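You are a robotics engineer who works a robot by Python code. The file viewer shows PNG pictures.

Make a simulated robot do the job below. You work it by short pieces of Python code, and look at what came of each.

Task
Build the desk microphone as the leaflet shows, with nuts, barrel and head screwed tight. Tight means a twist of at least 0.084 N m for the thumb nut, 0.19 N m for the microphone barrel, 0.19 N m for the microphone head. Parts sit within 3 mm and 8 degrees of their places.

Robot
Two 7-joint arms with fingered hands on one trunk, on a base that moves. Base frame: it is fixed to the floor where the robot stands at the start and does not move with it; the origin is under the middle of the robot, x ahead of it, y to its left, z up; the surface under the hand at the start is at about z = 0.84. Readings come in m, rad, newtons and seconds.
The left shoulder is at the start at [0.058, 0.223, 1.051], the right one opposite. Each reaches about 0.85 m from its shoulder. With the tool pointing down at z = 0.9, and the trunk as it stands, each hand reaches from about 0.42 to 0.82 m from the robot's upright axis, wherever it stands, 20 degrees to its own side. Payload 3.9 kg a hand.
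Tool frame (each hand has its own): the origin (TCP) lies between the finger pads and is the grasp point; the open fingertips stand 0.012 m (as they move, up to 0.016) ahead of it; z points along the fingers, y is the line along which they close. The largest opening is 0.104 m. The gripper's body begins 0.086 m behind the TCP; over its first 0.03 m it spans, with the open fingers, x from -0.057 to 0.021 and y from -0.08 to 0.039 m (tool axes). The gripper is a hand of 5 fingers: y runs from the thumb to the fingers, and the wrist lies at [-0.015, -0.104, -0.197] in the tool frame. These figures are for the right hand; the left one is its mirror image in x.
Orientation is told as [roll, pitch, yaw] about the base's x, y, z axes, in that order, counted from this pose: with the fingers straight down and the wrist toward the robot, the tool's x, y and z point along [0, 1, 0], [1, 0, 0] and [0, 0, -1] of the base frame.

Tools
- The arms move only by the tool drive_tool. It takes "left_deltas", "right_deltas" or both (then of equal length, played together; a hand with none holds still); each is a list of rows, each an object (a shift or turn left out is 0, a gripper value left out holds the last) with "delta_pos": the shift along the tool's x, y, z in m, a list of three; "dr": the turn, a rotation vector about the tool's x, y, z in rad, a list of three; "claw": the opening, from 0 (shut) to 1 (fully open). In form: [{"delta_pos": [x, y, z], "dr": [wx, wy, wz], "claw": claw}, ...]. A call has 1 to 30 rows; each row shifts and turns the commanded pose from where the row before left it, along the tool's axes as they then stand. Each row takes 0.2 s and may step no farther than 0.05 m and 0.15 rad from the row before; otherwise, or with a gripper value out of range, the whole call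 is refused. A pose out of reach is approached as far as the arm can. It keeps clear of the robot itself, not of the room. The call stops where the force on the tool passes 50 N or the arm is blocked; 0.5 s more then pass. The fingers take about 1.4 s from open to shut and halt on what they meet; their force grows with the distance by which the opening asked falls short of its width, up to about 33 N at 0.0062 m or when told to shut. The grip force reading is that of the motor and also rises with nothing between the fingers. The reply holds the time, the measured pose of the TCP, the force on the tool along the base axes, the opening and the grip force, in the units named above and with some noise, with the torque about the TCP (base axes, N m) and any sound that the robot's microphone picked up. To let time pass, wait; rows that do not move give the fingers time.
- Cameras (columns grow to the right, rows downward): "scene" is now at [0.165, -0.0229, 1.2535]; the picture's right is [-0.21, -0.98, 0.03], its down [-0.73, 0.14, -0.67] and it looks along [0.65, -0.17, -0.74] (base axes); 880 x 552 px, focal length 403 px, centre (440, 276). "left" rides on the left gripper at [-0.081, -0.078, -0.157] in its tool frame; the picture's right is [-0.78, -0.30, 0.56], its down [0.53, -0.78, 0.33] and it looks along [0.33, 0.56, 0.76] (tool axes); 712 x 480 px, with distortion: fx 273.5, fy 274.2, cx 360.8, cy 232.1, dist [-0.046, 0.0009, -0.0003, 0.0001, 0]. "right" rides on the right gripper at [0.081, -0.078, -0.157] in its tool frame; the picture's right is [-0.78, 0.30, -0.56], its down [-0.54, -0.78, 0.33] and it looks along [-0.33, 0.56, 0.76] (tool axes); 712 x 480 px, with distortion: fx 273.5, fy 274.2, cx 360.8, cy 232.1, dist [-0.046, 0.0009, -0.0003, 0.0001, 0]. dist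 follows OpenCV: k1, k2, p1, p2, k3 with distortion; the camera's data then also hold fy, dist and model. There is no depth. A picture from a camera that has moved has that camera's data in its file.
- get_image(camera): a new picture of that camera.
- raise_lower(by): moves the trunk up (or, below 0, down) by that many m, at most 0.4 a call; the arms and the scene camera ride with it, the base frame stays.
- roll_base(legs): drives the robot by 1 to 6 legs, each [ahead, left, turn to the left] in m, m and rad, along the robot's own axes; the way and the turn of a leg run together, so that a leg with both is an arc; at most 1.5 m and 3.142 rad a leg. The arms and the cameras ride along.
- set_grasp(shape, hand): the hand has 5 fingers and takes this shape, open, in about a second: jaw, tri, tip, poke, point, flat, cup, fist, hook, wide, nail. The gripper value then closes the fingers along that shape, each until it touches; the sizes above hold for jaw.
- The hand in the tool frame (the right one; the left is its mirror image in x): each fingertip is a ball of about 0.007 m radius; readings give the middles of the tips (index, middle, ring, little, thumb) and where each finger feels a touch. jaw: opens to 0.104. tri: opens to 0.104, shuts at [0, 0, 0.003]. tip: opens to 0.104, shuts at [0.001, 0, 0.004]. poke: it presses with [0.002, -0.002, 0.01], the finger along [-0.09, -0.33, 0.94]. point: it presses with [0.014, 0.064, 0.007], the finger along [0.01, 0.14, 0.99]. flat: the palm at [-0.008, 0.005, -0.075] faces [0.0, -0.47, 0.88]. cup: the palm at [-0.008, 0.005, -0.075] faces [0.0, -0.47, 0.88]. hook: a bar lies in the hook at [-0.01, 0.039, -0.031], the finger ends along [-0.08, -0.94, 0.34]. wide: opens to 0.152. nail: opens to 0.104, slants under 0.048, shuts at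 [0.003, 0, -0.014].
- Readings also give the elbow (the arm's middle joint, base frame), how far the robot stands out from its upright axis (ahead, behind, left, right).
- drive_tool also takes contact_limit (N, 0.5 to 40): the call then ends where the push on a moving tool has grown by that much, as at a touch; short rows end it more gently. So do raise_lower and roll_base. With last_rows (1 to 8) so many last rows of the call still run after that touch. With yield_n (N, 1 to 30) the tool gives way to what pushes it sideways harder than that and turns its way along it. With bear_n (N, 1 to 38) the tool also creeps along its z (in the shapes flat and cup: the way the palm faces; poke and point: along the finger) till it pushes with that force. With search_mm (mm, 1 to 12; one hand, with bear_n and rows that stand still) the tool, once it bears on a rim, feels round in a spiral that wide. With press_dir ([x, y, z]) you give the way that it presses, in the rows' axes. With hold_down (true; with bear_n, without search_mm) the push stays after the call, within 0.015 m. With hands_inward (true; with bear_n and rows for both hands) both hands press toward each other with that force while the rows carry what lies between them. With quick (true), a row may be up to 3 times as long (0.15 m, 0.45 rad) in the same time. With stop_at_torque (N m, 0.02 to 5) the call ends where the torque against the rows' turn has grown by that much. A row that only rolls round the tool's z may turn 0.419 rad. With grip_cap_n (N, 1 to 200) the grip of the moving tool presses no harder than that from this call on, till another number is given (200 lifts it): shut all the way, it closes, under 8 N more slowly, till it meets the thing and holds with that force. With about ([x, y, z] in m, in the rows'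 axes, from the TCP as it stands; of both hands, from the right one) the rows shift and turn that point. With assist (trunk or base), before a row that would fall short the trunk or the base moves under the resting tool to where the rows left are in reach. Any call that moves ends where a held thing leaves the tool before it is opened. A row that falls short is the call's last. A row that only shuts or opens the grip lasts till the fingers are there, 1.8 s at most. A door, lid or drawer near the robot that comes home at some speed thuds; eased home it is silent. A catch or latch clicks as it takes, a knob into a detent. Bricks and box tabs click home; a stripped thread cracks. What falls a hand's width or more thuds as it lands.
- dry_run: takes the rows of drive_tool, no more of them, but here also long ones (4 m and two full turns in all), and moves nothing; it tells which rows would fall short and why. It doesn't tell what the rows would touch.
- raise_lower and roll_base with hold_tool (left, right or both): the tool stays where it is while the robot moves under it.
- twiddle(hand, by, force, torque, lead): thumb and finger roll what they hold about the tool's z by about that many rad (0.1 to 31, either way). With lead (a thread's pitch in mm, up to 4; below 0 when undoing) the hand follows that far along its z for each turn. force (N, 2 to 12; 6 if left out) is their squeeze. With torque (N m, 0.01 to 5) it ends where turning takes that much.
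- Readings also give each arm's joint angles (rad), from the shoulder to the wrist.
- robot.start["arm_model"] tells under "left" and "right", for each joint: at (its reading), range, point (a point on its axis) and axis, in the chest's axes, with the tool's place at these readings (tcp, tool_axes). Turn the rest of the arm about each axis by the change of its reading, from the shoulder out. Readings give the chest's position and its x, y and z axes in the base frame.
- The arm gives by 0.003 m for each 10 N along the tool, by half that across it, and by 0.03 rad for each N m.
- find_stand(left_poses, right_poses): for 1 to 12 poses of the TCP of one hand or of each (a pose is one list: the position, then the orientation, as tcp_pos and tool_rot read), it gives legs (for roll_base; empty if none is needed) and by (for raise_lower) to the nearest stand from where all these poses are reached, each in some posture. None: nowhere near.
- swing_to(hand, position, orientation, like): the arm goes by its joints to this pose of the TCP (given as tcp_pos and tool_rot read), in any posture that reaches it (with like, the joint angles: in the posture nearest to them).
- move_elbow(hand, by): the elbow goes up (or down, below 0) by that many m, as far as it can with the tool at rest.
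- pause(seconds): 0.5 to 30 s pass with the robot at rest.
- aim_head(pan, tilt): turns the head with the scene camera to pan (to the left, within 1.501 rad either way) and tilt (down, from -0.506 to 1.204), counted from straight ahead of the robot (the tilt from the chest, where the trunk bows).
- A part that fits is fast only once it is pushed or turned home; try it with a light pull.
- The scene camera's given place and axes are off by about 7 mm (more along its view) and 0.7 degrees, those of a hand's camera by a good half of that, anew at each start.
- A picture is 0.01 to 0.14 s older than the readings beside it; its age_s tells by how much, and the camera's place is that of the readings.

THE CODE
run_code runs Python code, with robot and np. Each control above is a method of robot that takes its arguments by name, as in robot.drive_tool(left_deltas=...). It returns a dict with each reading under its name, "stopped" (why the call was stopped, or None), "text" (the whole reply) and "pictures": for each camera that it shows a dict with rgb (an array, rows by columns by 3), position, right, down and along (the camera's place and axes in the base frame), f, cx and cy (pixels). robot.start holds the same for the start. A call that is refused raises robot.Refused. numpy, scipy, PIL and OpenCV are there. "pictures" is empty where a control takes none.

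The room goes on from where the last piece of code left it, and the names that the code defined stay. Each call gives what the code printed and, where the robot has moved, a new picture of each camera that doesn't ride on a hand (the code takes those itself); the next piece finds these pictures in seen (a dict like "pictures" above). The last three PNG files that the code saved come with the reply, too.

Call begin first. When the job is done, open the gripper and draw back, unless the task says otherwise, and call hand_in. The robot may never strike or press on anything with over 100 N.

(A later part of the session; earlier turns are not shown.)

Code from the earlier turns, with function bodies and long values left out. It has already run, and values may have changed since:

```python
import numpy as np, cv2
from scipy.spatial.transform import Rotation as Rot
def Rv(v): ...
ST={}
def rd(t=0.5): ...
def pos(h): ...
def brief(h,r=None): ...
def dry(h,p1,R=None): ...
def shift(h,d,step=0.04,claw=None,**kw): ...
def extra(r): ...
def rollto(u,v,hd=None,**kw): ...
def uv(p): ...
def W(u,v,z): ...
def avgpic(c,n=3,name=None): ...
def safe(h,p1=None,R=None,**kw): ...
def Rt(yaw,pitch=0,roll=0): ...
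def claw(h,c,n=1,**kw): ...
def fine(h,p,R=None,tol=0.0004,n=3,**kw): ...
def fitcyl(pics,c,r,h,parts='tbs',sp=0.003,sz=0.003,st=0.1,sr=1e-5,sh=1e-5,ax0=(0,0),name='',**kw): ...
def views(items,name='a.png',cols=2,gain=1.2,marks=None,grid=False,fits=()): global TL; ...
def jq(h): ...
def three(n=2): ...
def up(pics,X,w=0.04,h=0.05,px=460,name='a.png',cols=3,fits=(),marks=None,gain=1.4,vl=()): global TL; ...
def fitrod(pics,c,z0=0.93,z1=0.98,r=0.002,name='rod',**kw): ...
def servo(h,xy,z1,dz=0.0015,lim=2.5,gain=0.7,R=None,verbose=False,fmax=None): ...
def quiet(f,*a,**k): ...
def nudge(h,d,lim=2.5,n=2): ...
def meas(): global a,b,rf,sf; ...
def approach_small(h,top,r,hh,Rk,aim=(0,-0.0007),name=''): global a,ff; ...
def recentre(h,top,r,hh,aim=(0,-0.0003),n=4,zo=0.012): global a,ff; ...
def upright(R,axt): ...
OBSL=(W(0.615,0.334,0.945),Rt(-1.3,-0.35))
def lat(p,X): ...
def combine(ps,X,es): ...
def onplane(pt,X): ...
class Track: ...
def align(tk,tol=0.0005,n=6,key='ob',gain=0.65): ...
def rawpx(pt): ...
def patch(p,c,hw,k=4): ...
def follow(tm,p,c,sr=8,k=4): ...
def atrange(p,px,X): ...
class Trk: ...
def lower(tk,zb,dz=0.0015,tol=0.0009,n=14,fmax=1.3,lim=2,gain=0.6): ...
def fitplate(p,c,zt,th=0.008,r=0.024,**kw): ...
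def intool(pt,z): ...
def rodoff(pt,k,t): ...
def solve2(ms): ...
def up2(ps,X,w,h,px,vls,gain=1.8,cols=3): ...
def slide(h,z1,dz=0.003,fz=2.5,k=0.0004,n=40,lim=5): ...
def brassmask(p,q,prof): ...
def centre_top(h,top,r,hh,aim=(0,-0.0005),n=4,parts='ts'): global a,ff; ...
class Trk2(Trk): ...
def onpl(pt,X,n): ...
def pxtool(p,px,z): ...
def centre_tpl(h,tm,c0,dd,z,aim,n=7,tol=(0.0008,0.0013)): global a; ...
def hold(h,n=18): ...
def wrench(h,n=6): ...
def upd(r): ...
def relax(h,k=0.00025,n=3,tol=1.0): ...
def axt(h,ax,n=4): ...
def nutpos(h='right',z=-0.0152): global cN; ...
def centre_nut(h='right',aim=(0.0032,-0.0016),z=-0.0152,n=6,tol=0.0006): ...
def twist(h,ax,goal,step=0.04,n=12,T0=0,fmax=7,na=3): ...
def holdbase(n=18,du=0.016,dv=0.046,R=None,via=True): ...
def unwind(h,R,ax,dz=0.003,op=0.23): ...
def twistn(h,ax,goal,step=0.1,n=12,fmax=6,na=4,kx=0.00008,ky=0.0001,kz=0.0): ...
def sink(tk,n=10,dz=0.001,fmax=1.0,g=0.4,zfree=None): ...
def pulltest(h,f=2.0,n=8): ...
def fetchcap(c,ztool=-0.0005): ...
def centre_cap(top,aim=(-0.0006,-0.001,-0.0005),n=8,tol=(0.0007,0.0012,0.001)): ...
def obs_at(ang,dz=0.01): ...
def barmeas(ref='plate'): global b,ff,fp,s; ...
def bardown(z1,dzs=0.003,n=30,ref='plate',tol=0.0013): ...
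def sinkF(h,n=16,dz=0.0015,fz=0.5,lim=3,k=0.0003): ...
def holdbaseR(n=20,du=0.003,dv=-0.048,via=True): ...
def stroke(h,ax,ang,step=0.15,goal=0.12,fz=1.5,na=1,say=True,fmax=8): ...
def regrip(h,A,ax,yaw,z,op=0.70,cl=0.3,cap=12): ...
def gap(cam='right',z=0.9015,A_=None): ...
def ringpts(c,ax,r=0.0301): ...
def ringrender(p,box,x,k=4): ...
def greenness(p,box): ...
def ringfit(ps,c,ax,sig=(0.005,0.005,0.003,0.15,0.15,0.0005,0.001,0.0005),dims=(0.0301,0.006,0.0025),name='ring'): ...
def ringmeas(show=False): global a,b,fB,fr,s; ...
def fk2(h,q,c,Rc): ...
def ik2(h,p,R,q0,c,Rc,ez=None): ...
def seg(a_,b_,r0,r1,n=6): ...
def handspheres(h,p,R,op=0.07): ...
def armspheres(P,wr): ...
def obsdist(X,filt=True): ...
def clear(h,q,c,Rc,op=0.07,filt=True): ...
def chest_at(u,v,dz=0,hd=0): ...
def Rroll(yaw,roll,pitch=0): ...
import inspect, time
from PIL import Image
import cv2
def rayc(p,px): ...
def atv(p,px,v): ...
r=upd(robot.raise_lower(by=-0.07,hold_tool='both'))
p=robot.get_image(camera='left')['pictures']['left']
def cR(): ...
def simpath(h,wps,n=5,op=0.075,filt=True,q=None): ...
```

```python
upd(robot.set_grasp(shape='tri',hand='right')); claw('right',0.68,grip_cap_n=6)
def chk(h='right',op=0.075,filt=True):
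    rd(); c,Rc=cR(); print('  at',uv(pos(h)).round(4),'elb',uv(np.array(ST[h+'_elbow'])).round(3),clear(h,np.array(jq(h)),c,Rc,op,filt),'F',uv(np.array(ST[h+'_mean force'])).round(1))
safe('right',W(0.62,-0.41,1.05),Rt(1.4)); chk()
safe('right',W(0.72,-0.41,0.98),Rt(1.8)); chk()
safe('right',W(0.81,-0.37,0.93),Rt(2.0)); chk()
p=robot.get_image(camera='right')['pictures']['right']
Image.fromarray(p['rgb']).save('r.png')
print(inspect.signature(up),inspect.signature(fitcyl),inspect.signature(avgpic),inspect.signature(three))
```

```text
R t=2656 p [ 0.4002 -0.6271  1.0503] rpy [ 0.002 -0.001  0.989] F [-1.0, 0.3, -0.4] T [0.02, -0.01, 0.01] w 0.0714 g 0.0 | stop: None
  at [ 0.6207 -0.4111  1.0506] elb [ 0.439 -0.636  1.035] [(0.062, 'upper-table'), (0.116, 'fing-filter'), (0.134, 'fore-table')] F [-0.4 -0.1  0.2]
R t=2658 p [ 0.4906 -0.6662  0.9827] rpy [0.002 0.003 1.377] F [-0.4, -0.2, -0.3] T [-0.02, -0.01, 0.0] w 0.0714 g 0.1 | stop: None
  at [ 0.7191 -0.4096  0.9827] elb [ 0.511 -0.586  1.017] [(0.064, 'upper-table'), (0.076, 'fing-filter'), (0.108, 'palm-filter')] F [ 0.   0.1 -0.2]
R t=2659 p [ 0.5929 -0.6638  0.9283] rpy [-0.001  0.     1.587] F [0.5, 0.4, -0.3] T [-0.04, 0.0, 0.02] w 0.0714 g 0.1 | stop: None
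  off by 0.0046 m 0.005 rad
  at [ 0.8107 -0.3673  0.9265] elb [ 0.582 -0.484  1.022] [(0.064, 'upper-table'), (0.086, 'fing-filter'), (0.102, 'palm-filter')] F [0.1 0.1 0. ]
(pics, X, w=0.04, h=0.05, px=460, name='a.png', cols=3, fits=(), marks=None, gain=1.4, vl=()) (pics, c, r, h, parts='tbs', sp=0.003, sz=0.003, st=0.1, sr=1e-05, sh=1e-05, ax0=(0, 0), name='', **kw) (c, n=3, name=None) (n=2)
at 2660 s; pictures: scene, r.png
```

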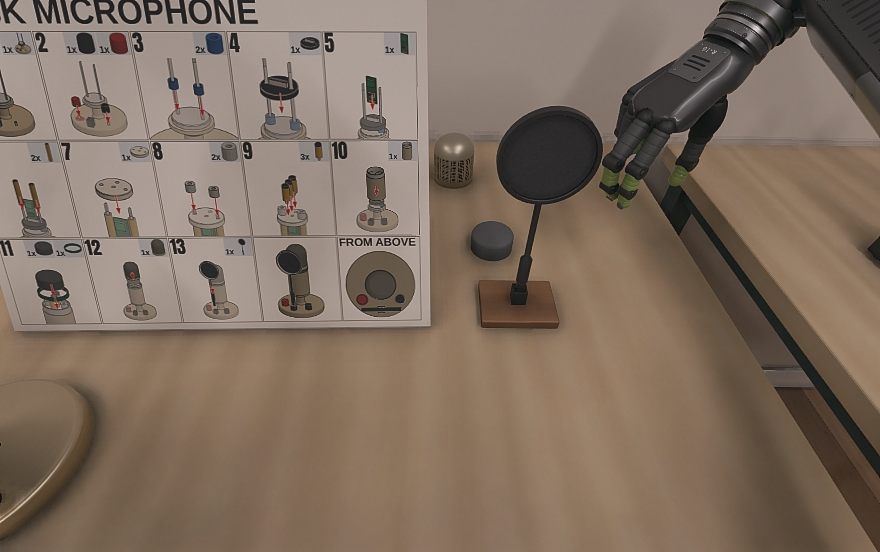

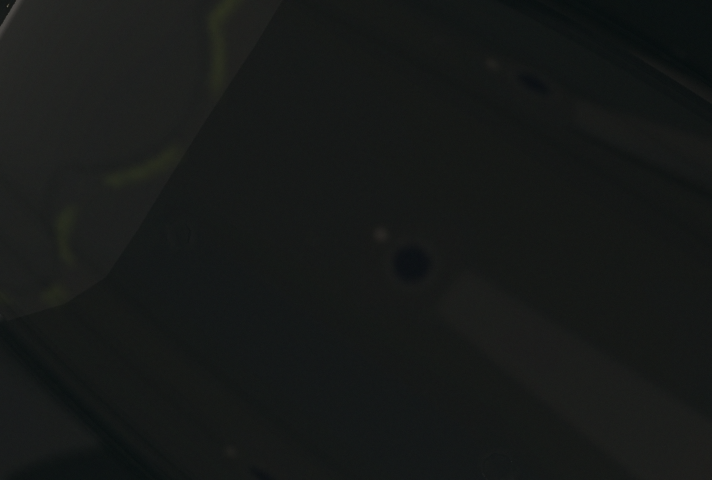

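```python
sc=avgpic('scene',2)
f=fitcyl([sc],W(0.8048,-0.1968,0.861),0.0258,0.0205,parts='tbs',sz=1e-5,st=1e-5,sp=0.01,name='foam')
print(f if not isinstance(f,dict) else {k:f[k] for k in f if k in('c','r','h')})
safe('right',W(0.815,-0.30,0.905),Rt(1.95),contact_limit=4); chk()
safe('right',W(0.81,-0.25,0.89),Rt(1.95),contact_limit=4); chk()
p=robot.get_image(camera='right')['pictures']['right']
Image.fromarray(p['rgb']).save('r.png')
```

```text
foam top [ 0.8045 -0.1968  0.861 ] bot [ 0.8045 -0.1968  0.8405] lean(u,v) deg [-0.  0.] r 0.0258 h 0.0205 {'n': [84], 'inl': 77, 'med': 0.15}
{'r': np.float64(0.0258014400721127), 'h': np.float64(0.0205)}
R t=2664 p [ 0.6206 -0.6058  0.904 ] rpy [ 0.001 -0.005  1.537] F [0.0, -0.4, 0.1] T [0.02, 0.01, 0.03] w 0.0714 g 0.0 | stop: None
  at [ 0.8131 -0.3018  0.9041] elb [ 0.59  -0.472  1.006] [(0.064, 'upper-table'), (0.07, 'fing-filter'), (0.076, 'palm-filter')] F [ 0.  -0.1 -0.4]
R t=2667 p [ 0.64   -0.5577  0.8943] rpy [-0.002  0.     1.529] F [0.6, 0.6, 0.4] T [0.0, 0.0, 0.01] w 0.0714 g 0.1 | stop: None
  off by 0.0045 m 0.004 rad
  at [ 0.8111 -0.2494  0.8942] elb [ 0.593 -0.461  1.   ] [(0.06, 'fing-filter'), (0.066, 'upper-table'), (0.067, 'fing-leaf')] F [0.1 0.4 0.1]
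at 2667 s; pictures: scene, r.png
```

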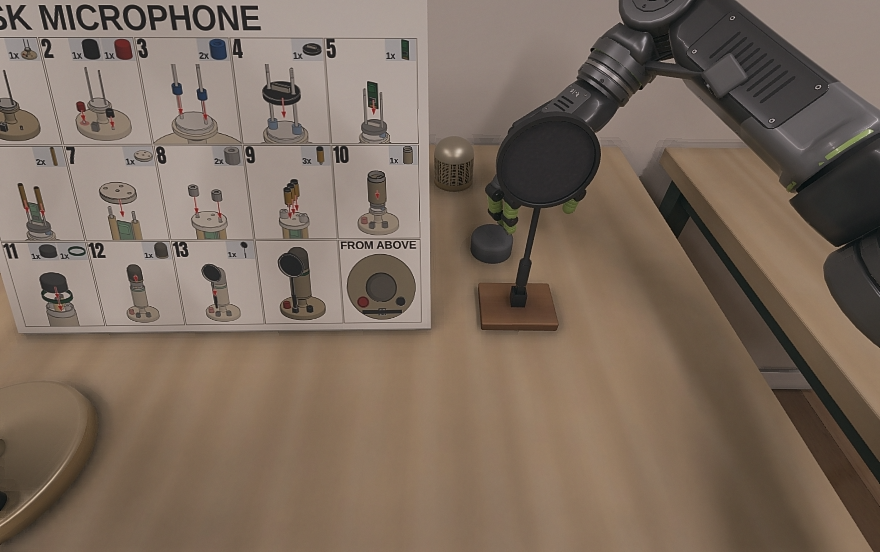

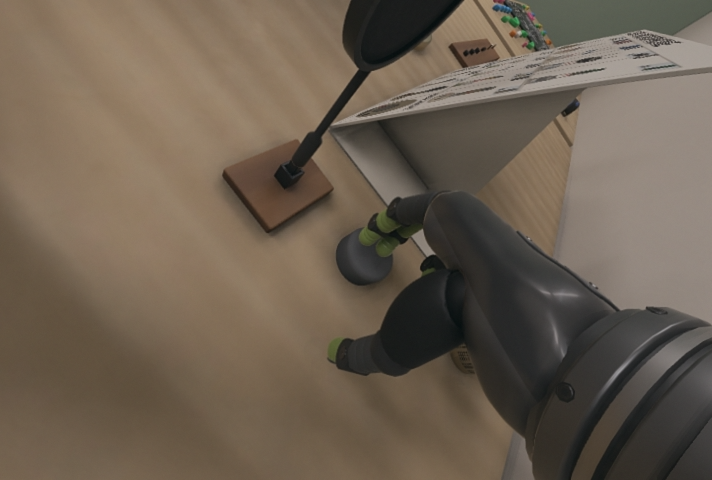

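```python
safe('right',W(0.806,-0.215,0.882),Rt(1.95),contact_limit=3); chk()
rp=avgpic('right',2); sc=avgpic('scene',2)
f=fitcyl([rp],W(0.8048,-0.1968,0.861),0.0258,0.0205,parts='tbs',sz=1e-5,st=1e-5,sp=0.01,name='foam r')
f2=fitcyl([sc],W(0.8048,-0.1968,0.861),0.0258,0.0205,parts='tbs',sz=1e-5,st=1e-5,sp=0.01,name='foam s')
up([rp,sc],W(0.8048,-0.1968,0.86),w=0.07,h=0.07,px=500,fits=[f])
Image.fromarray(np.clip(rp['rgb'],0,255).astype('uint8')).save('r.png')
```

```text
R t=2669 p [ 0.6492 -0.523   0.8795] rpy [0.002 0.    1.53 ] F [0.0, -0.2, 0.0] T [0.01, -0.01, 0.0] w 0.0714 g 0.0 | stop: None
  at [ 0.8056 -0.2147  0.8796] elb [ 0.601 -0.445  0.993] [(0.039, 'fing-leaf'), (0.047, 'palm-leaf'), (0.05, 'cam-filter')] F [ 0.   0.5 -0.2]
foam r top [ 0.8052 -0.1983  0.861 ] bot [ 0.8052 -0.1983  0.8405] lean(u,v) deg [-0. -0.] r 0.0256 h 0.0205 {'n': [86], 'inl': 72, 'med': 0.14}
foam s top [ 0.8045 -0.1969  0.861 ] bot [ 0.8045 -0.1969  0.8405] lean(u,v) deg [-0.  0.] r 0.0258 h 0.0205 {'n': [76], 'inl': 60, 'med': 0.14}
at 2670 s; pictures: scene, a.png, r.png
```

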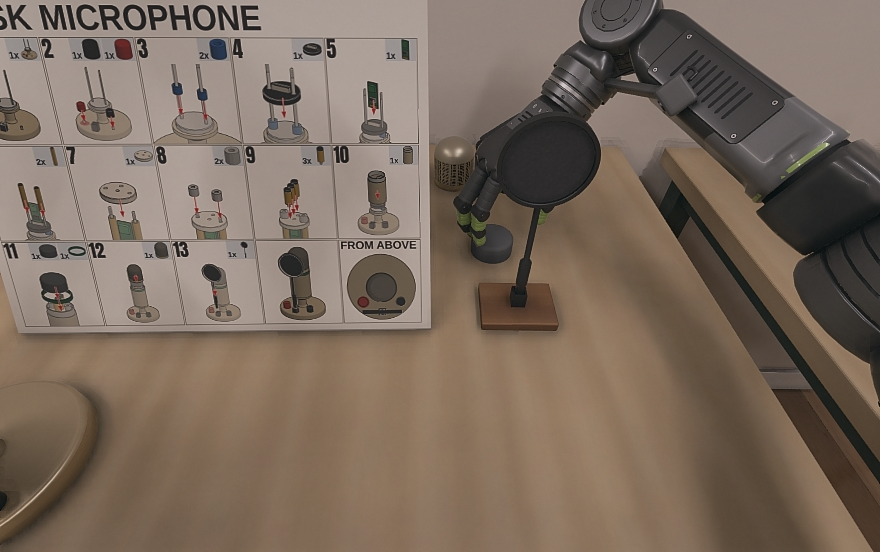

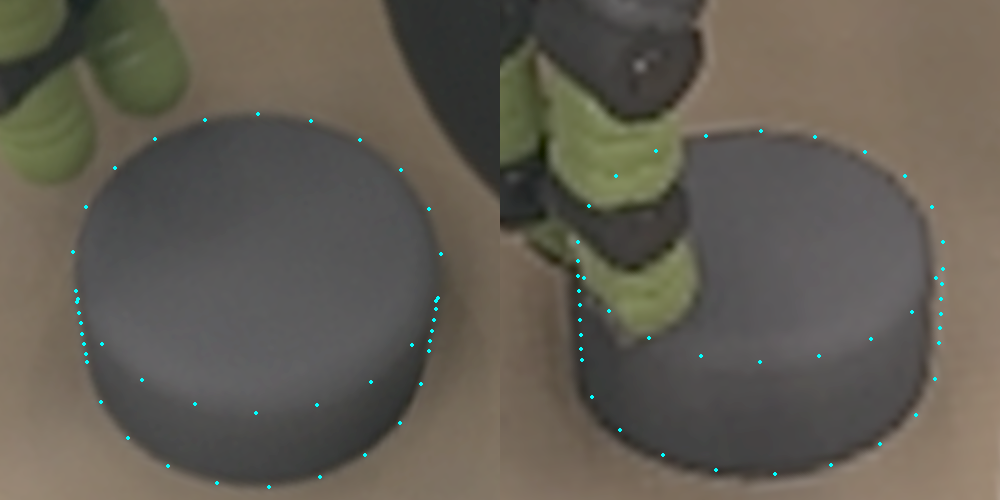

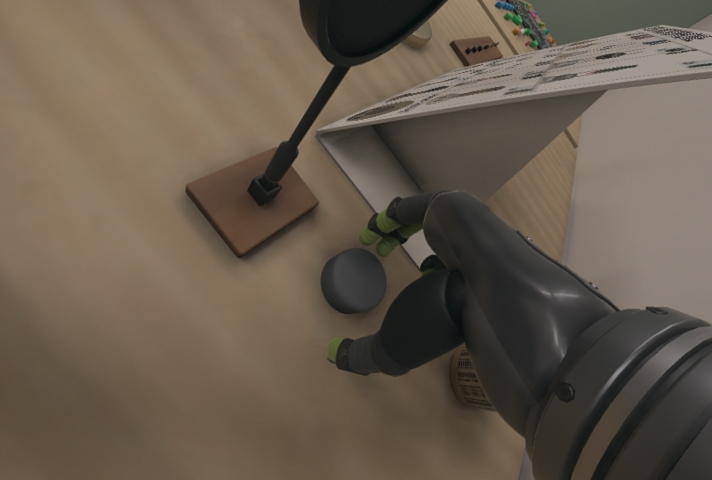

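```python
Rf=Rt(1.95)
tg=W(0.8052,-0.1983,0.876)-Rf@np.array([-0.0005,-0.001,0])
fine('right',tg,Rf,tol=0.001,n=2,contact_limit=3); chk()
tg[2]=0.855
fine('right',tg,Rf,tol=0.001,n=2,contact_limit=3); chk()
print(ST['right_fingertips'])
r=claw('right',0.3,grip_cap_n=5); r=claw('right',0.0,n=2,grip_cap_n=5); brief('right'); print(extra(r)); rd(); print(ST['right_fingertips'],ST['right_mean force'])
rp=avgpic('right',2); sc=avgpic('scene',2)
up([rp,sc],W(0.8048,-0.1968,0.86),w=0.09,h=0.09,px=500)
```

```text
R t=2672 p [ 0.6552 -0.5062  0.8759] rpy [0.002 0.001 1.537] F [-0.6, 0.2, -0.6] T [0.01, -0.02, 0.01] w 0.0714 g 0.0 | stop: None
  at [ 0.8043 -0.1967  0.8759] elb [ 0.601 -0.435  0.994] [(0.028, 'fing-leaf'), (0.033, 'palm-leaf'), (0.039, 'cam-filter')] F [-0.2  0.2 -0.2]
R t=2676 p [ 0.654  -0.5063  0.8544] rpy [-0.007 -0.002  1.537] F [0.3, 0.5, 0.4] T [0.02, 0.03, 0.04] w 0.0714 g 0.1 | stop: None
  at [ 0.8033 -0.1973  0.8544] elb [ 0.602 -0.442  0.978] [(0.037, 'cam-filter'), (0.038, 'palm-leaf'), (0.039, 'fing-leaf')] F [0.2 0.4 0.2]
[[0.0085, 0.043, 0.0039], [-0.0092, 0.043, 0.0044], [-0.0251, -0.0071, -0.0551], [-0.0358, -0.0082, -0.0613], [0.0001, -0.0427, 0.0028]]
R t=2678 p [ 0.654  -0.5063  0.8544] rpy [-0.007 -0.002  1.537] F [0.1, 0.2, -0.5] T [0.01, 0.03, 0.02] w 0.0453 g 5.0 | stop: None
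['right_touch: [[0.0072, 0.0226, 0.0041], [-0.0065, 0.0239, 0.0031], -, -, [0.0014, -0.0267, 0.0024]]', "right joints allow a turn about the tool's z of: [4.014, -0.524]"]
[[0.009, 0.0279, 0.0042], [-0.0085, 0.0289, 0.0037], [-0.025, -0.0066, -0.0639], [-0.0369, -0.0066, -0.0691], [0.0, -0.0334, 0.0029]] [0.03, -0.73, -0.38]
at 2679 s; pictures: scene, a.png
```

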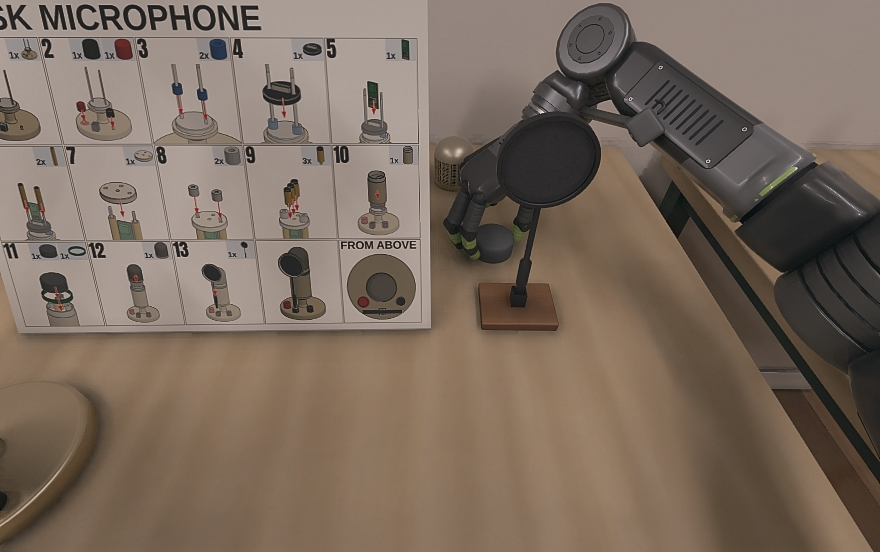

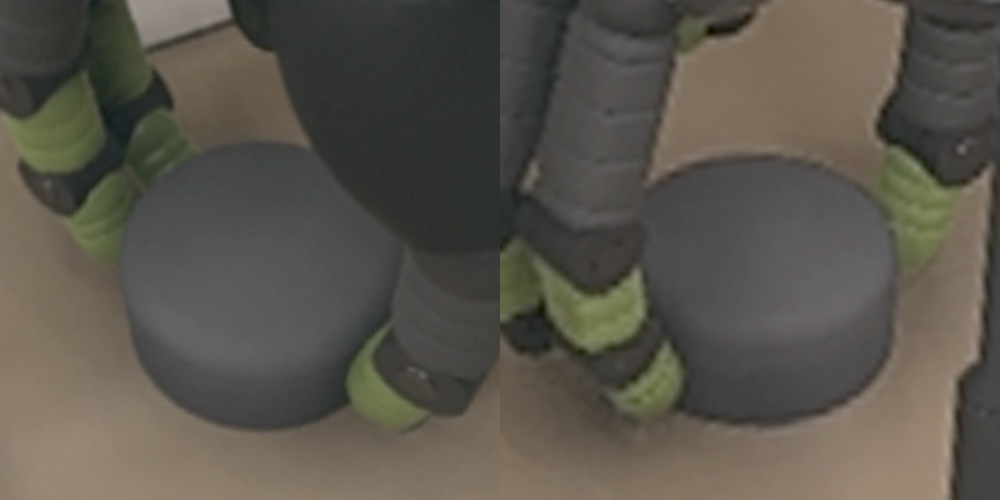

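```python
claw('right',0.0,n=2,grip_cap_n=7)
shift('right',[0,0,0.012],step=0.004); brief('right')
safe('right',W(0.808,-0.215,0.885),Rt(1.95),step=0.01); chk()
safe('right',W(0.812,-0.30,0.905),Rt(1.95),step=0.02); chk()
safe('right',W(0.79,-0.38,0.93),Rt(1.8),step=0.02); chk()
safe('right',W(0.70,-0.40,0.97),Rt(1.4),step=0.025); chk()
print(ST['right_grip_width'],ST['right_finger_force'])
```

```text
R t=2680 p [ 0.6532 -0.5071  0.8677] rpy [-0.007 -0.003  1.537] F [0.1, -0.2, -0.2] T [-0.01, 0.0, 0.01] w 0.0447 g 6.7 | stop: None
R t=2681 p [ 0.6514 -0.5243  0.8846] rpy [0.007 0.001 1.53 ] F [-0.4, 0.0, -0.3] T [0.0, -0.01, 0.05] w 0.0447 g 6.9 | stop: None
  at [ 0.8081 -0.2146  0.8843] elb [ 0.6   -0.438  0.996] [(0.038, 'fing-leaf'), (0.046, 'palm-leaf'), (0.053, 'cam-filter')] F [ 0.   0.  -0.1]
R t=2683 p [ 0.6195 -0.6041  0.9044] rpy [-0.003 -0.002  1.531] F [0.7, 0.3, -0.9] T [0.02, -0.02, -0.02] w 0.0447 g 6.9 | stop: None
  at [ 0.8111 -0.3005  0.9042] elb [ 0.585 -0.48   1.003] [(0.066, 'fing-filter'), (0.066, 'upper-table'), (0.072, 'palm-filter')] F [ 0.1 -0.1  0.1]
R t=2686 p [ 0.5699 -0.6674  0.9291] rpy [ 0.001 -0.001  1.385] F [0.3, -0.1, -0.5] T [0.0, 0.01, 0.01] w 0.0445 g 7.0 | stop: None
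  at [ 0.7918 -0.3786  0.9291] elb [ 0.555 -0.541  1.008] [(0.063, 'upper-table'), (0.081, 'fing-filter'), (0.097, 'palm-filter')] F [-0.1 -0.1 -0.3]
R t=2688 p [ 0.4764 -0.6473  0.9706] rpy [ 0.    -0.003  0.973] F [0.5, -0.3, -0.4] T [0.0, 0.0, 0.02] w 0.0445 g 6.8 | stop: None
  at [ 0.6983 -0.398   0.9706] elb [ 0.466 -0.625  1.006] [(0.064, 'upper-table'), (0.066, 'fing-filter'), (0.096, 'palm-filter')] F [-0.3 -0.1 -0. ]
0.0445 7.0
at 2688 s; pictures: scene
```

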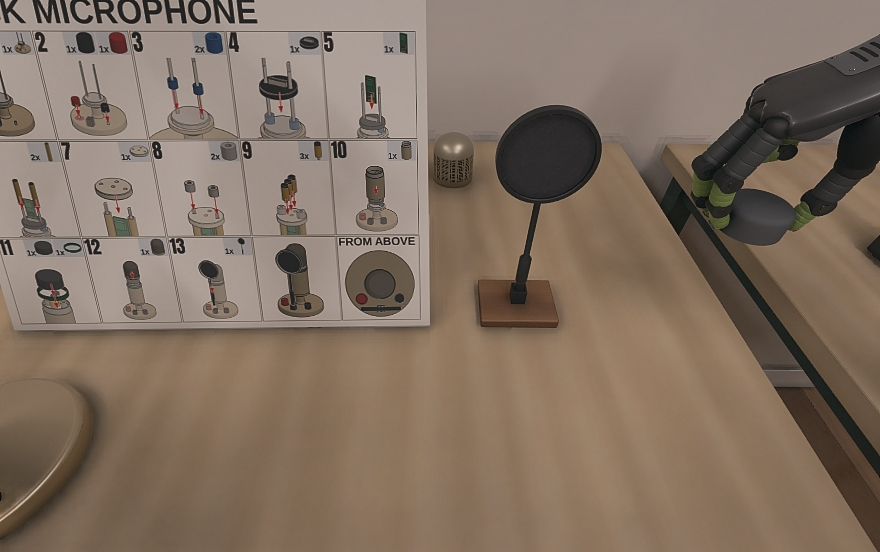

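```python
safe('right',W(0.58,-0.36,1.03),Rt(0.9),step=0.025); chk()
print(dry('right',W(0.55,-0.24,1.12),Rt(1.6,-1.2)))
safe('right',W(0.55,-0.24,1.12),Rt(1.6,-1.2),step=0.025,rstep=0.1); chk()
upd(robot.aim_head(pan=-0.4,tilt=0.1))
sc=avgpic('scene',2)
up([sc],pos('right'),w=0.12,h=0.12,px=600,gain=2)
```

```text
R t=2690 p [ 0.3854 -0.5662  1.0264] rpy [-0.006 -0.006  0.482] F [0.7, -0.1, -0.4] T [0.04, 0.01, 0.01] w 0.044 g 7.0 | stop: None
  off by 0.0043 m 0.008 rad
  at [ 0.5823 -0.361   1.0265] elb [ 0.409 -0.651  1.03 ] [(0.066, 'upper-table'), (0.096, 'fing-filter'), (0.13, 'fore-table')] F [ 0.1 -0.   0.2]
every row is in reach
right fingertips at the last pose, as now bent (base frame): [[0.4, -0.427, 1.147], [0.417, -0.433, 1.148], [0.403, -0.51, 1.142], [0.412, -0.52, 1.142], [0.4, -0.451, 1.092]]
R t=2694 p [ 0.4024 -0.4442  1.1227] rpy [ 0.02  -1.18   1.155] F [0.0, -0.7, 0.1] T [0.0, -0.01, 0.01] w 0.0441 g 7.6 | stop: stopped in row 14 (right hand): the arm was blocked (forearm on something outside); the commanded pose is now the measured one
  off by 0.0042 m 0.023 rad
  at [ 0.548  -0.2427  1.1228] elb [ 0.422 -0.651  0.91 ] [(0.006, 'upper-table'), (0.009, 'fore-table'), (0.132, 'fing-filter')] F [-0.3  0.2 -0.3]
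at 2696 s; pictures: scene, a.png
```

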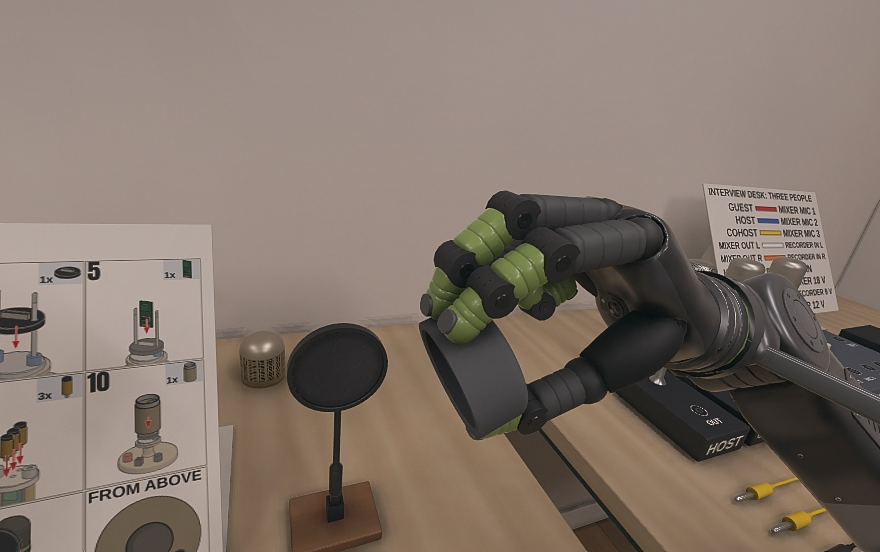

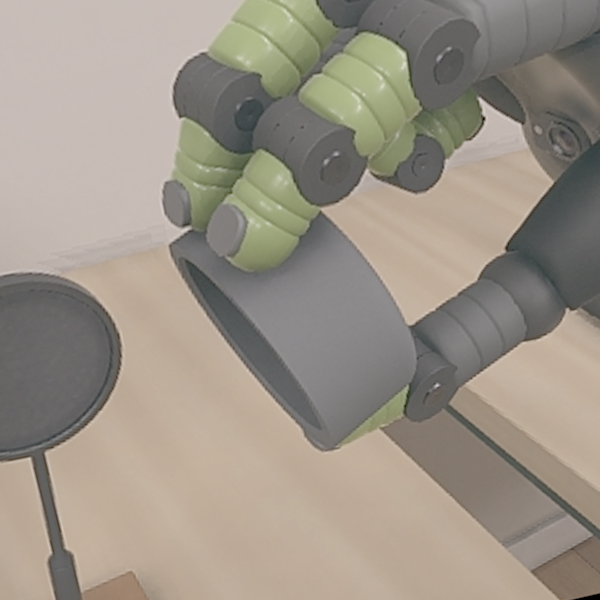

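```python
safe('right',W(0.555,-0.255,1.125),Rt(1.5,-0.95),step=0.02,rstep=0.08); chk()
safe('right',W(0.57,-0.32,1.10),Rt(1.1,-0.3),step=0.02,rstep=0.08); chk()
safe('right',W(0.56,-0.30,1.10),Rt(0.9,0),step=0.02,rstep=0.08); chk()
upd(robot.aim_head(pan=-1.15,tilt=0.5))
sc=avgpic('scene',2)
```

```text
R t=2697 p [ 0.4055 -0.4592  1.1236] rpy [-0.004 -0.951  1.08 ] F [0.6, -0.3, -0.4] T [0.01, 0.0, 0.03] w 0.0439 g 7.4 | stop: None
  at [ 0.5566 -0.2551  1.1235] elb [ 0.424 -0.647  0.944] [(0.038, 'upper-table'), (0.041, 'fore-table'), (0.14, 'fing-filter')] F [ 0.1  0.2 -0.3]
R t=2700 p [ 0.3906 -0.5219  1.1007] rpy [-0.004 -0.301  0.684] F [-0.7, -0.5, -0.1] T [0.02, 0.0, 0.03] w 0.0442 g 7.4 | stop: None
  at [ 0.5687 -0.3188  1.1008] elb [ 0.435 -0.642  1.023] [(0.062, 'upper-table'), (0.119, 'fing-filter'), (0.12, 'fore-table')] F [ 0.1  0.1 -0.1]
R t=2702 p [ 0.3896 -0.5007  1.1012] rpy [-0.001  0.003  0.476] F [1.1, 0.6, -0.6] T [0.0, 0.01, 0.03] w 0.0442 g 6.8 | stop: None
  at [ 0.5593 -0.2994  1.1013] elb [ 0.472 -0.597  1.08 ] [(0.064, 'upper-table'), (0.109, 'fing-filter'), (0.155, 'palm-filter')] F [0.2 0.2 0.1]
at 2704 s; pictures: scene
```

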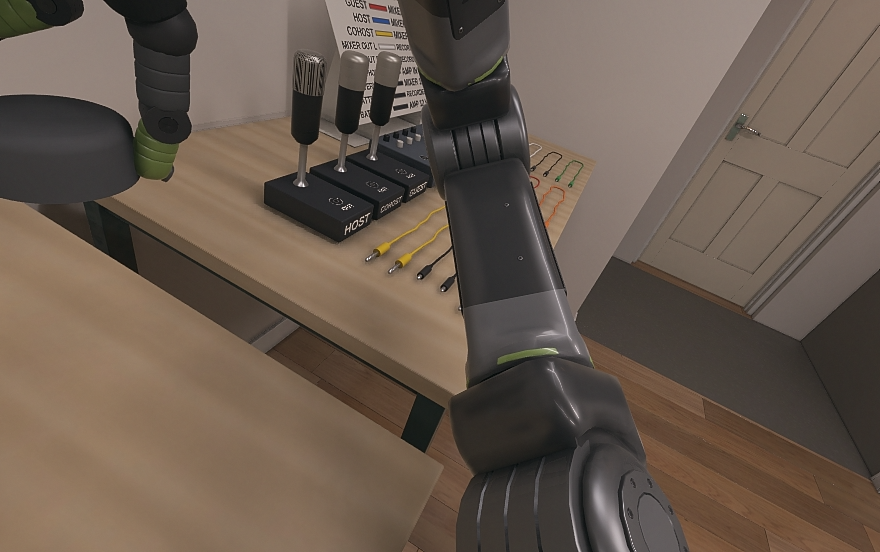

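```python
import os
old=np.array(Image.open('l.png')) if os.path.exists('l.png') else None
print(old is not None)
safe('right',W(0.55,-0.20,1.10),Rt(0.6,0),step=0.02,rstep=0.08); chk()
r=upd(robot.raise_lower(by=0.07,hold_tool='both')); print(r['stopped'])
rollto(0.131,-0.03); chk()
print(uv(pos('left')))
safe('left',W(0.42,0.15,1.13),Rt(-1.7,-0.2))
lp=avgpic('left',3)
new=np.clip(lp['rgb'],0,255).astype('uint8')
if old is not None:
    Image.fromarray(np.hstack([old[60:200,240:400,:3],new[60:200,240:400]])).resize((1600,700),Image.BICUBIC).save('cmp.png')
upd(robot.aim_head(pan=-1.0,tilt=0.5))
```

```text
True
R t=2706 p [ 0.4202 -0.409   1.0981] rpy [-0.003 -0.002  0.187] F [-0.1, -0.8, 0.1] T [0.02, 0.03, -0.02] w 0.0428 g 7.0 | stop: None
  at [ 0.5501 -0.2034  1.0976] elb [ 0.5   -0.536  1.14 ] [(0.064, 'upper-table'), (0.108, 'fing-filter'), (0.145, 'palm-filter')] F [-0.1  0.1 -0.2]
None
base uv [ 0.1312 -0.0402 -0.413 ] None ['right_touch: [[0.0074, 0.0231, 0.0036], [-0.0066, 0.0231, 0.0038], -, -, [-0.0002, -0.0271, 0.0033]]', 'stops so far: 1']
  at [ 0.4864 -0.1039  1.0976] elb [ 0.411 -0.462  1.183] [(0.145, 'upper-table'), (0.191, 'fing-filter'), (0.211, 'palm-filter')] F [-0.1  0.1 -0. ]
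[0.4134 0.26   1.1315]
L t=2712 p [ 0.4458 -0.0346  1.1312] rpy [-0.001 -0.201 -2.115] F [0.0, -0.3, -0.6] T [-0.01, 0.0, -0.02] w 0.0765 g 0.0 | stop: None
at 2713 s; pictures: scene, cmp.png
```

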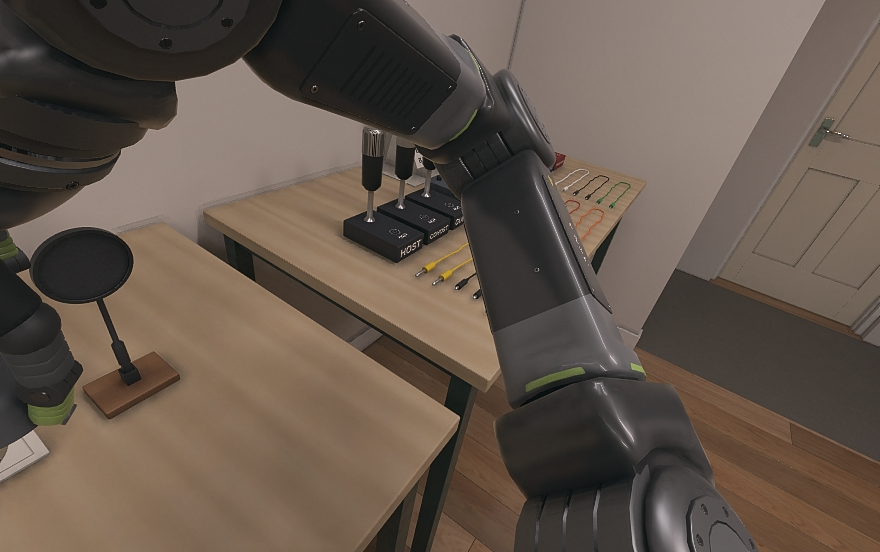

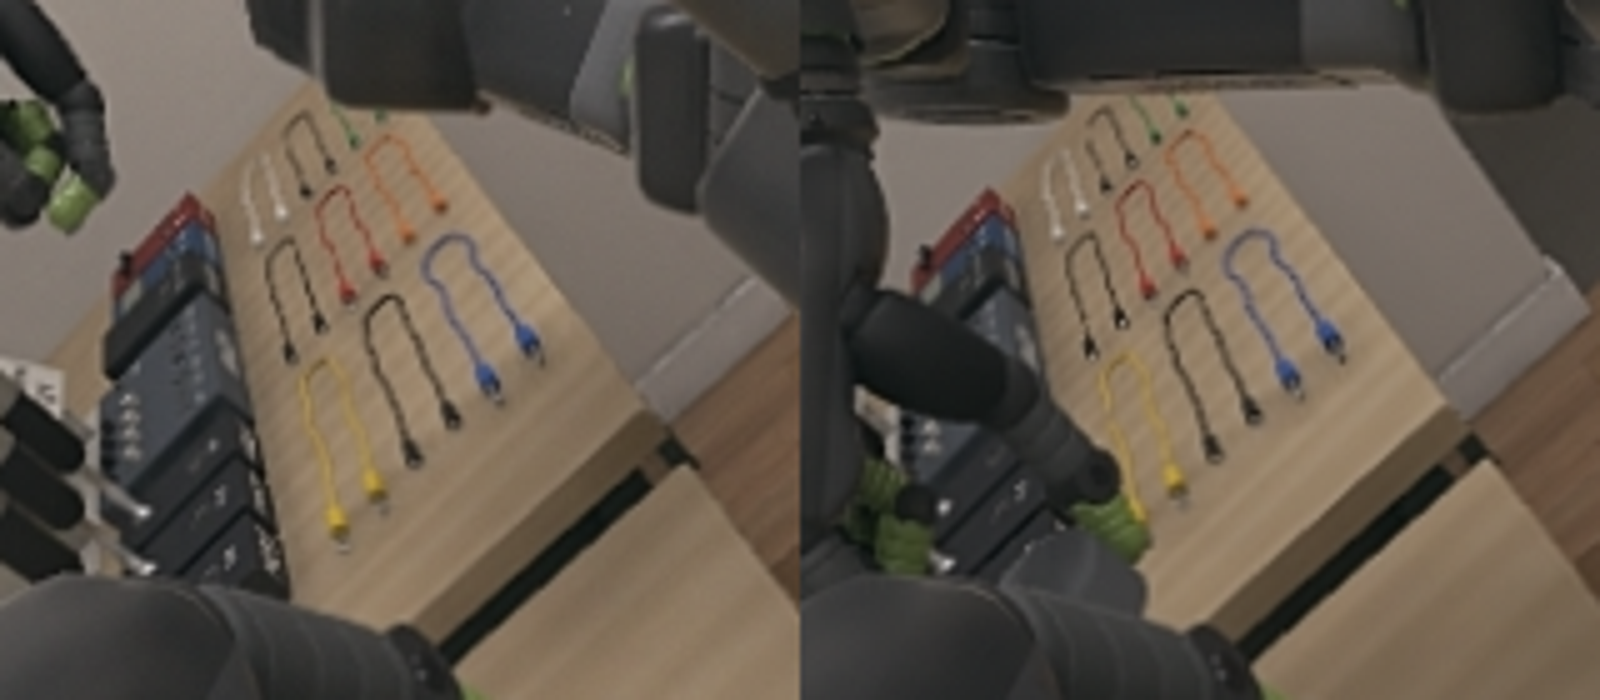

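```python
safe('left',W(0.47,0.26,1.14),Rt(-0.8,-0.2))
upd(robot.aim_head(pan=0,tilt=0.75))
rollto(0.05,0.217); chk()
print(uv(pos('left')),uv(np.array(ST['chest position'])))
print(OBSL if not callable(OBSL) else 'fn')
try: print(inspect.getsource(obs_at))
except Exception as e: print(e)
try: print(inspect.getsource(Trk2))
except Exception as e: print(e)
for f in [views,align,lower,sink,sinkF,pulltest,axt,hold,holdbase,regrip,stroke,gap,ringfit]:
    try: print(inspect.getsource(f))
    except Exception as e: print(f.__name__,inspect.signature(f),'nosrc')
```

```text
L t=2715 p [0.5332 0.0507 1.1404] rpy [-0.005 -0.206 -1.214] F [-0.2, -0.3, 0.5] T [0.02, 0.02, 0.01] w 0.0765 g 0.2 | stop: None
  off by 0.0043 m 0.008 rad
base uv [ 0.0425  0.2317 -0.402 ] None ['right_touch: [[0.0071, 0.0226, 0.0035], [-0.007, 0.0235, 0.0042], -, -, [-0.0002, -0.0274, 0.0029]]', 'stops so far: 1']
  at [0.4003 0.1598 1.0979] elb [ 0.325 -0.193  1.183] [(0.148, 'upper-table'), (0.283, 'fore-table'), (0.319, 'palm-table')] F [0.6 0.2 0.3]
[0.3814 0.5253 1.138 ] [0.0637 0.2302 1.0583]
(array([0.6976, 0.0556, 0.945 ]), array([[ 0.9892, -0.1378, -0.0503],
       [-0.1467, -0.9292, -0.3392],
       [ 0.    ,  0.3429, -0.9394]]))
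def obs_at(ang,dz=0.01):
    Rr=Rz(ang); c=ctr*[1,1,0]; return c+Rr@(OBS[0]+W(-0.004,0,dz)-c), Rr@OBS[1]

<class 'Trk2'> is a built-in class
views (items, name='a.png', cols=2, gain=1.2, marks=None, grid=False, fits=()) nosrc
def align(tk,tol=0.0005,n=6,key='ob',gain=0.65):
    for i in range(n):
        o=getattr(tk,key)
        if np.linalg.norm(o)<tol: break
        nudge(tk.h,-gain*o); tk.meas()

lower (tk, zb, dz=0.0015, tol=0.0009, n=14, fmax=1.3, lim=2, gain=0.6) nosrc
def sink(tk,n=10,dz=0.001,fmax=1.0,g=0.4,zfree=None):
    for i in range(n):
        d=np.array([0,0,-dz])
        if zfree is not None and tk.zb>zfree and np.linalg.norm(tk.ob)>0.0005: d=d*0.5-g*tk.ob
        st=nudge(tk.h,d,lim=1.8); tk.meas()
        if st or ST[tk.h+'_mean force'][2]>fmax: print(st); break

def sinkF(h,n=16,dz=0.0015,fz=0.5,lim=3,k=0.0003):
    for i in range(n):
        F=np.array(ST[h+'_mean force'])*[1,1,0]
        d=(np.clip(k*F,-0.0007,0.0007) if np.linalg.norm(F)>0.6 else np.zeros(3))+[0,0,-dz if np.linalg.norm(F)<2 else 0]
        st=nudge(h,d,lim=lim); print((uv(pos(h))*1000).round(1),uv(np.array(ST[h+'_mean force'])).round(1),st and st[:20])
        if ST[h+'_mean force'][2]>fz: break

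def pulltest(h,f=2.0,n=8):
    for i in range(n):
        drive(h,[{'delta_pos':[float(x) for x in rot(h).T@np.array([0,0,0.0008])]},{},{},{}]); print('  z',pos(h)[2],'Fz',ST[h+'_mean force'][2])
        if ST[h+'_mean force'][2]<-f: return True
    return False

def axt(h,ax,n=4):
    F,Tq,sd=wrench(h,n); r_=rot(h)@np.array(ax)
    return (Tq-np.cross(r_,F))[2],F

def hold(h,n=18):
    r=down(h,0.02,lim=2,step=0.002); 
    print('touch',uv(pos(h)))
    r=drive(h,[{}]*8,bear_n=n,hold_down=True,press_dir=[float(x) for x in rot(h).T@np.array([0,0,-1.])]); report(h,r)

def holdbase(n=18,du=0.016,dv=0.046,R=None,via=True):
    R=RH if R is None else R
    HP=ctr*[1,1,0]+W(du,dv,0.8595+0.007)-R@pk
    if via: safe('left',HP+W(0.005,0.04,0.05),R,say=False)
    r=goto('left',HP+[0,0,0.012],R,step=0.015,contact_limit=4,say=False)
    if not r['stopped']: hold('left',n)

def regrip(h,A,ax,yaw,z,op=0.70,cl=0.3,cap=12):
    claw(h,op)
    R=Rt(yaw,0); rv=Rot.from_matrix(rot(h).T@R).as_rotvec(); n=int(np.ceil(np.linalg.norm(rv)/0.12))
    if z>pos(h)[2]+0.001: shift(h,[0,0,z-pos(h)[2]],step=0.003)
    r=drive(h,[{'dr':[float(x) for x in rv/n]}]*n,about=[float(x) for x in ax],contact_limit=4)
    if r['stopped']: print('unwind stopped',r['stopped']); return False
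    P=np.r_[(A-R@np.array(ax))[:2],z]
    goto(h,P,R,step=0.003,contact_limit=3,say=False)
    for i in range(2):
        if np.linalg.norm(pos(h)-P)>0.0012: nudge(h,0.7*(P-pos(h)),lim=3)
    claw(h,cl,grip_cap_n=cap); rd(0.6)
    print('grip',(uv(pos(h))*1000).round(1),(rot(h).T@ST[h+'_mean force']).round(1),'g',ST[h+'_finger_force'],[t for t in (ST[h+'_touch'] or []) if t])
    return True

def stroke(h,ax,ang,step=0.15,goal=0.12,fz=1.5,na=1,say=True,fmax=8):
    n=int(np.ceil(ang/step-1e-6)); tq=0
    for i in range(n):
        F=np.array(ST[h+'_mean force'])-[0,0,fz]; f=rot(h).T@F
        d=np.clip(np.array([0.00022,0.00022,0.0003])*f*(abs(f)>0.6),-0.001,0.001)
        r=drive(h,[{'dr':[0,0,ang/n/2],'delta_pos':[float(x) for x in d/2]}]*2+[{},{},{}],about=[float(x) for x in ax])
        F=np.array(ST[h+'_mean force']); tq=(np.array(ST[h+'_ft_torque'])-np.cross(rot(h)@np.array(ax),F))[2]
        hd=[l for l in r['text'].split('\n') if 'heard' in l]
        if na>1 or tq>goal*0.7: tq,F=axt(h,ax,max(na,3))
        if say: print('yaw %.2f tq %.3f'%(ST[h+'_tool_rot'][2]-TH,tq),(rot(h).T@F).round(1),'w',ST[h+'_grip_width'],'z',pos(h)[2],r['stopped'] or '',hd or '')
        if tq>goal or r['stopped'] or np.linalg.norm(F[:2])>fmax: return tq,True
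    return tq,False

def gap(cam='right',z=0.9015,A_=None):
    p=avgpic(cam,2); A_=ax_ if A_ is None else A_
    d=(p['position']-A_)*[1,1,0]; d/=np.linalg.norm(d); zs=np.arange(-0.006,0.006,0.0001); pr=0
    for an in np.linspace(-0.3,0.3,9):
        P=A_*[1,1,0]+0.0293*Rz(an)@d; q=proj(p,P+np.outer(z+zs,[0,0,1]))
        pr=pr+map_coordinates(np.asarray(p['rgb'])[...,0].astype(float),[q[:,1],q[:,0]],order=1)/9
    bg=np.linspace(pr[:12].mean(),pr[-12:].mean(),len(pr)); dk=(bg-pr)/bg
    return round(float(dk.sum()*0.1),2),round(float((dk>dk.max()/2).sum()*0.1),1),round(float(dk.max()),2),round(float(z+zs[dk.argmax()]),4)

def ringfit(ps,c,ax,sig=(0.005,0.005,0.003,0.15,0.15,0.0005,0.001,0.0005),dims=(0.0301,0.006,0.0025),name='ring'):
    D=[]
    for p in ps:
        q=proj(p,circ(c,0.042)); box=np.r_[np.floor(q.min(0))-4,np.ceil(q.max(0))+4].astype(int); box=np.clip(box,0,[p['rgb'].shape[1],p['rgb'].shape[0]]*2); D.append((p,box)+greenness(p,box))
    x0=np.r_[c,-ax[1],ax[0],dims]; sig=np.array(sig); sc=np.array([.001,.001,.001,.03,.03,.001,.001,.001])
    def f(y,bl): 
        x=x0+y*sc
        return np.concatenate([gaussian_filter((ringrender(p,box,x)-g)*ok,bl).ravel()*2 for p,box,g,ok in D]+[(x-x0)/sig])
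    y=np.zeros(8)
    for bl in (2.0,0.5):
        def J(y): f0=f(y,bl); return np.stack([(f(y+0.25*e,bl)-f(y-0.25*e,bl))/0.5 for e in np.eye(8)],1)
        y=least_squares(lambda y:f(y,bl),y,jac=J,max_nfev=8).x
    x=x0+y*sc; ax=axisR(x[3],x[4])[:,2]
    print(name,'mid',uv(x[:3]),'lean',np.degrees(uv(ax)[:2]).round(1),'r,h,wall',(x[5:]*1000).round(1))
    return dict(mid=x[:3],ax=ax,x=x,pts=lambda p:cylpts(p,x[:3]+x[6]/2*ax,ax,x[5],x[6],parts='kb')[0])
at 2720 s; pictures: scene
```

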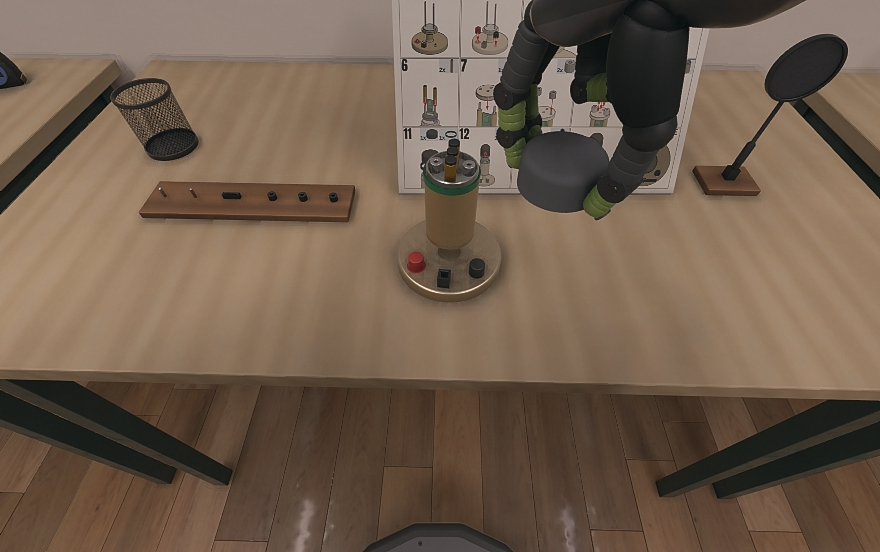

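```python
upd(robot.set_grasp(shape='fist',hand='left')); claw('left',0.0,grip_cap_n=4)
print(uv(OBSL[0]), uv(OBSL[0]+OBSL[1]@np.array([-0.081,-0.078,-0.157])))
simpath('left',[(W(0.55,0.434,1.07),OBSL[1]),(OBSL[0]+[0,0,0.02],OBSL[1])],op=0.02)
safe('left',W(0.55,0.434,1.07),OBSL[1]); safe('left',OBSL[0]+[0,0,0.02],OBSL[1],step=0.02); chk('left',0.02)
simpath('right',[(W(0.542,0.222,1.06),Rt(0.35))])
safe('right',W(0.542,0.222,1.06),Rt(0.35),step=0.02); chk()
P3=three()
up(P3,W(0.542,0.222,1.02),w=0.10,h=0.13,px=480)
```

```text
[0.615 0.334 0.945] [0.503  0.4348 1.0657]
[0.55  0.434 1.07 ] err 0.0 worst (0.131, 'upper-table') end [(0.131, 'upper-table'), (0.134, 'fore-table'), (0.248, 'fing-leaf')] elbow [0.306 0.71  1.037] [ 1.6   0.92 -0.81  1.57  2.07 -1.41 -0.57]
[0.615 0.334 0.965] err 0.0 worst (0.075, 'upper-table') end [(0.075, 'upper-table'), (0.078, 'fore-table'), (0.104, 'fing-leaf')] elbow [0.357 0.646 0.98 ] [ 1.42  0.65 -0.85  1.48  1.81 -1.23 -0.61]
L t=2724 p [0.678  0.1751 1.0689] rpy [ 0.002 -0.349 -1.721] F [0.5, 0.8, -0.8] T [0.02, -0.02, 0.0] w 0.096 g 0.0 | stop: None
L t=2726 p [0.6997 0.0524 0.9655] rpy [ 0.001 -0.345 -1.719] F [-0.2, -0.1, 0.9] T [0.02, -0.01, -0.01] w 0.096 g 0.1 | stop: None
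  at [0.6184 0.332  0.9654] elb [0.348 0.664 1.034] [(0.102, 'fing-leaf'), (0.127, 'upper-table'), (0.13, 'fore-table')] F [-0.  -0.1 -0.2]
[0.542 0.222 1.06 ] err 0.0 worst (0.15, 'upper-table') end [(0.15, 'upper-table'), (0.189, 'fing-leaf'), (0.243, 'palm-leaf')] elbow [ 0.376 -0.114  1.191] [ 2.19  0.45 -1.48  1.76  1.49 -1.42  1.02]
R t=2729 p [ 0.5849 -0.0185  1.0596] rpy [-0.003  0.    -0.061] F [0.3, 0.0, 0.3] T [-0.01, 0.0, 0.0] w 0.0438 g 6.9 | stop: None
  at [0.5421 0.2206 1.0597] elb [ 0.382 -0.117  1.178] [(0.154, 'upper-table'), (0.19, 'fing-leaf'), (0.245, 'palm-leaf')] F [ 0.2 -0.1  0.5]
at 2729 s; pictures: scene, a.png
```

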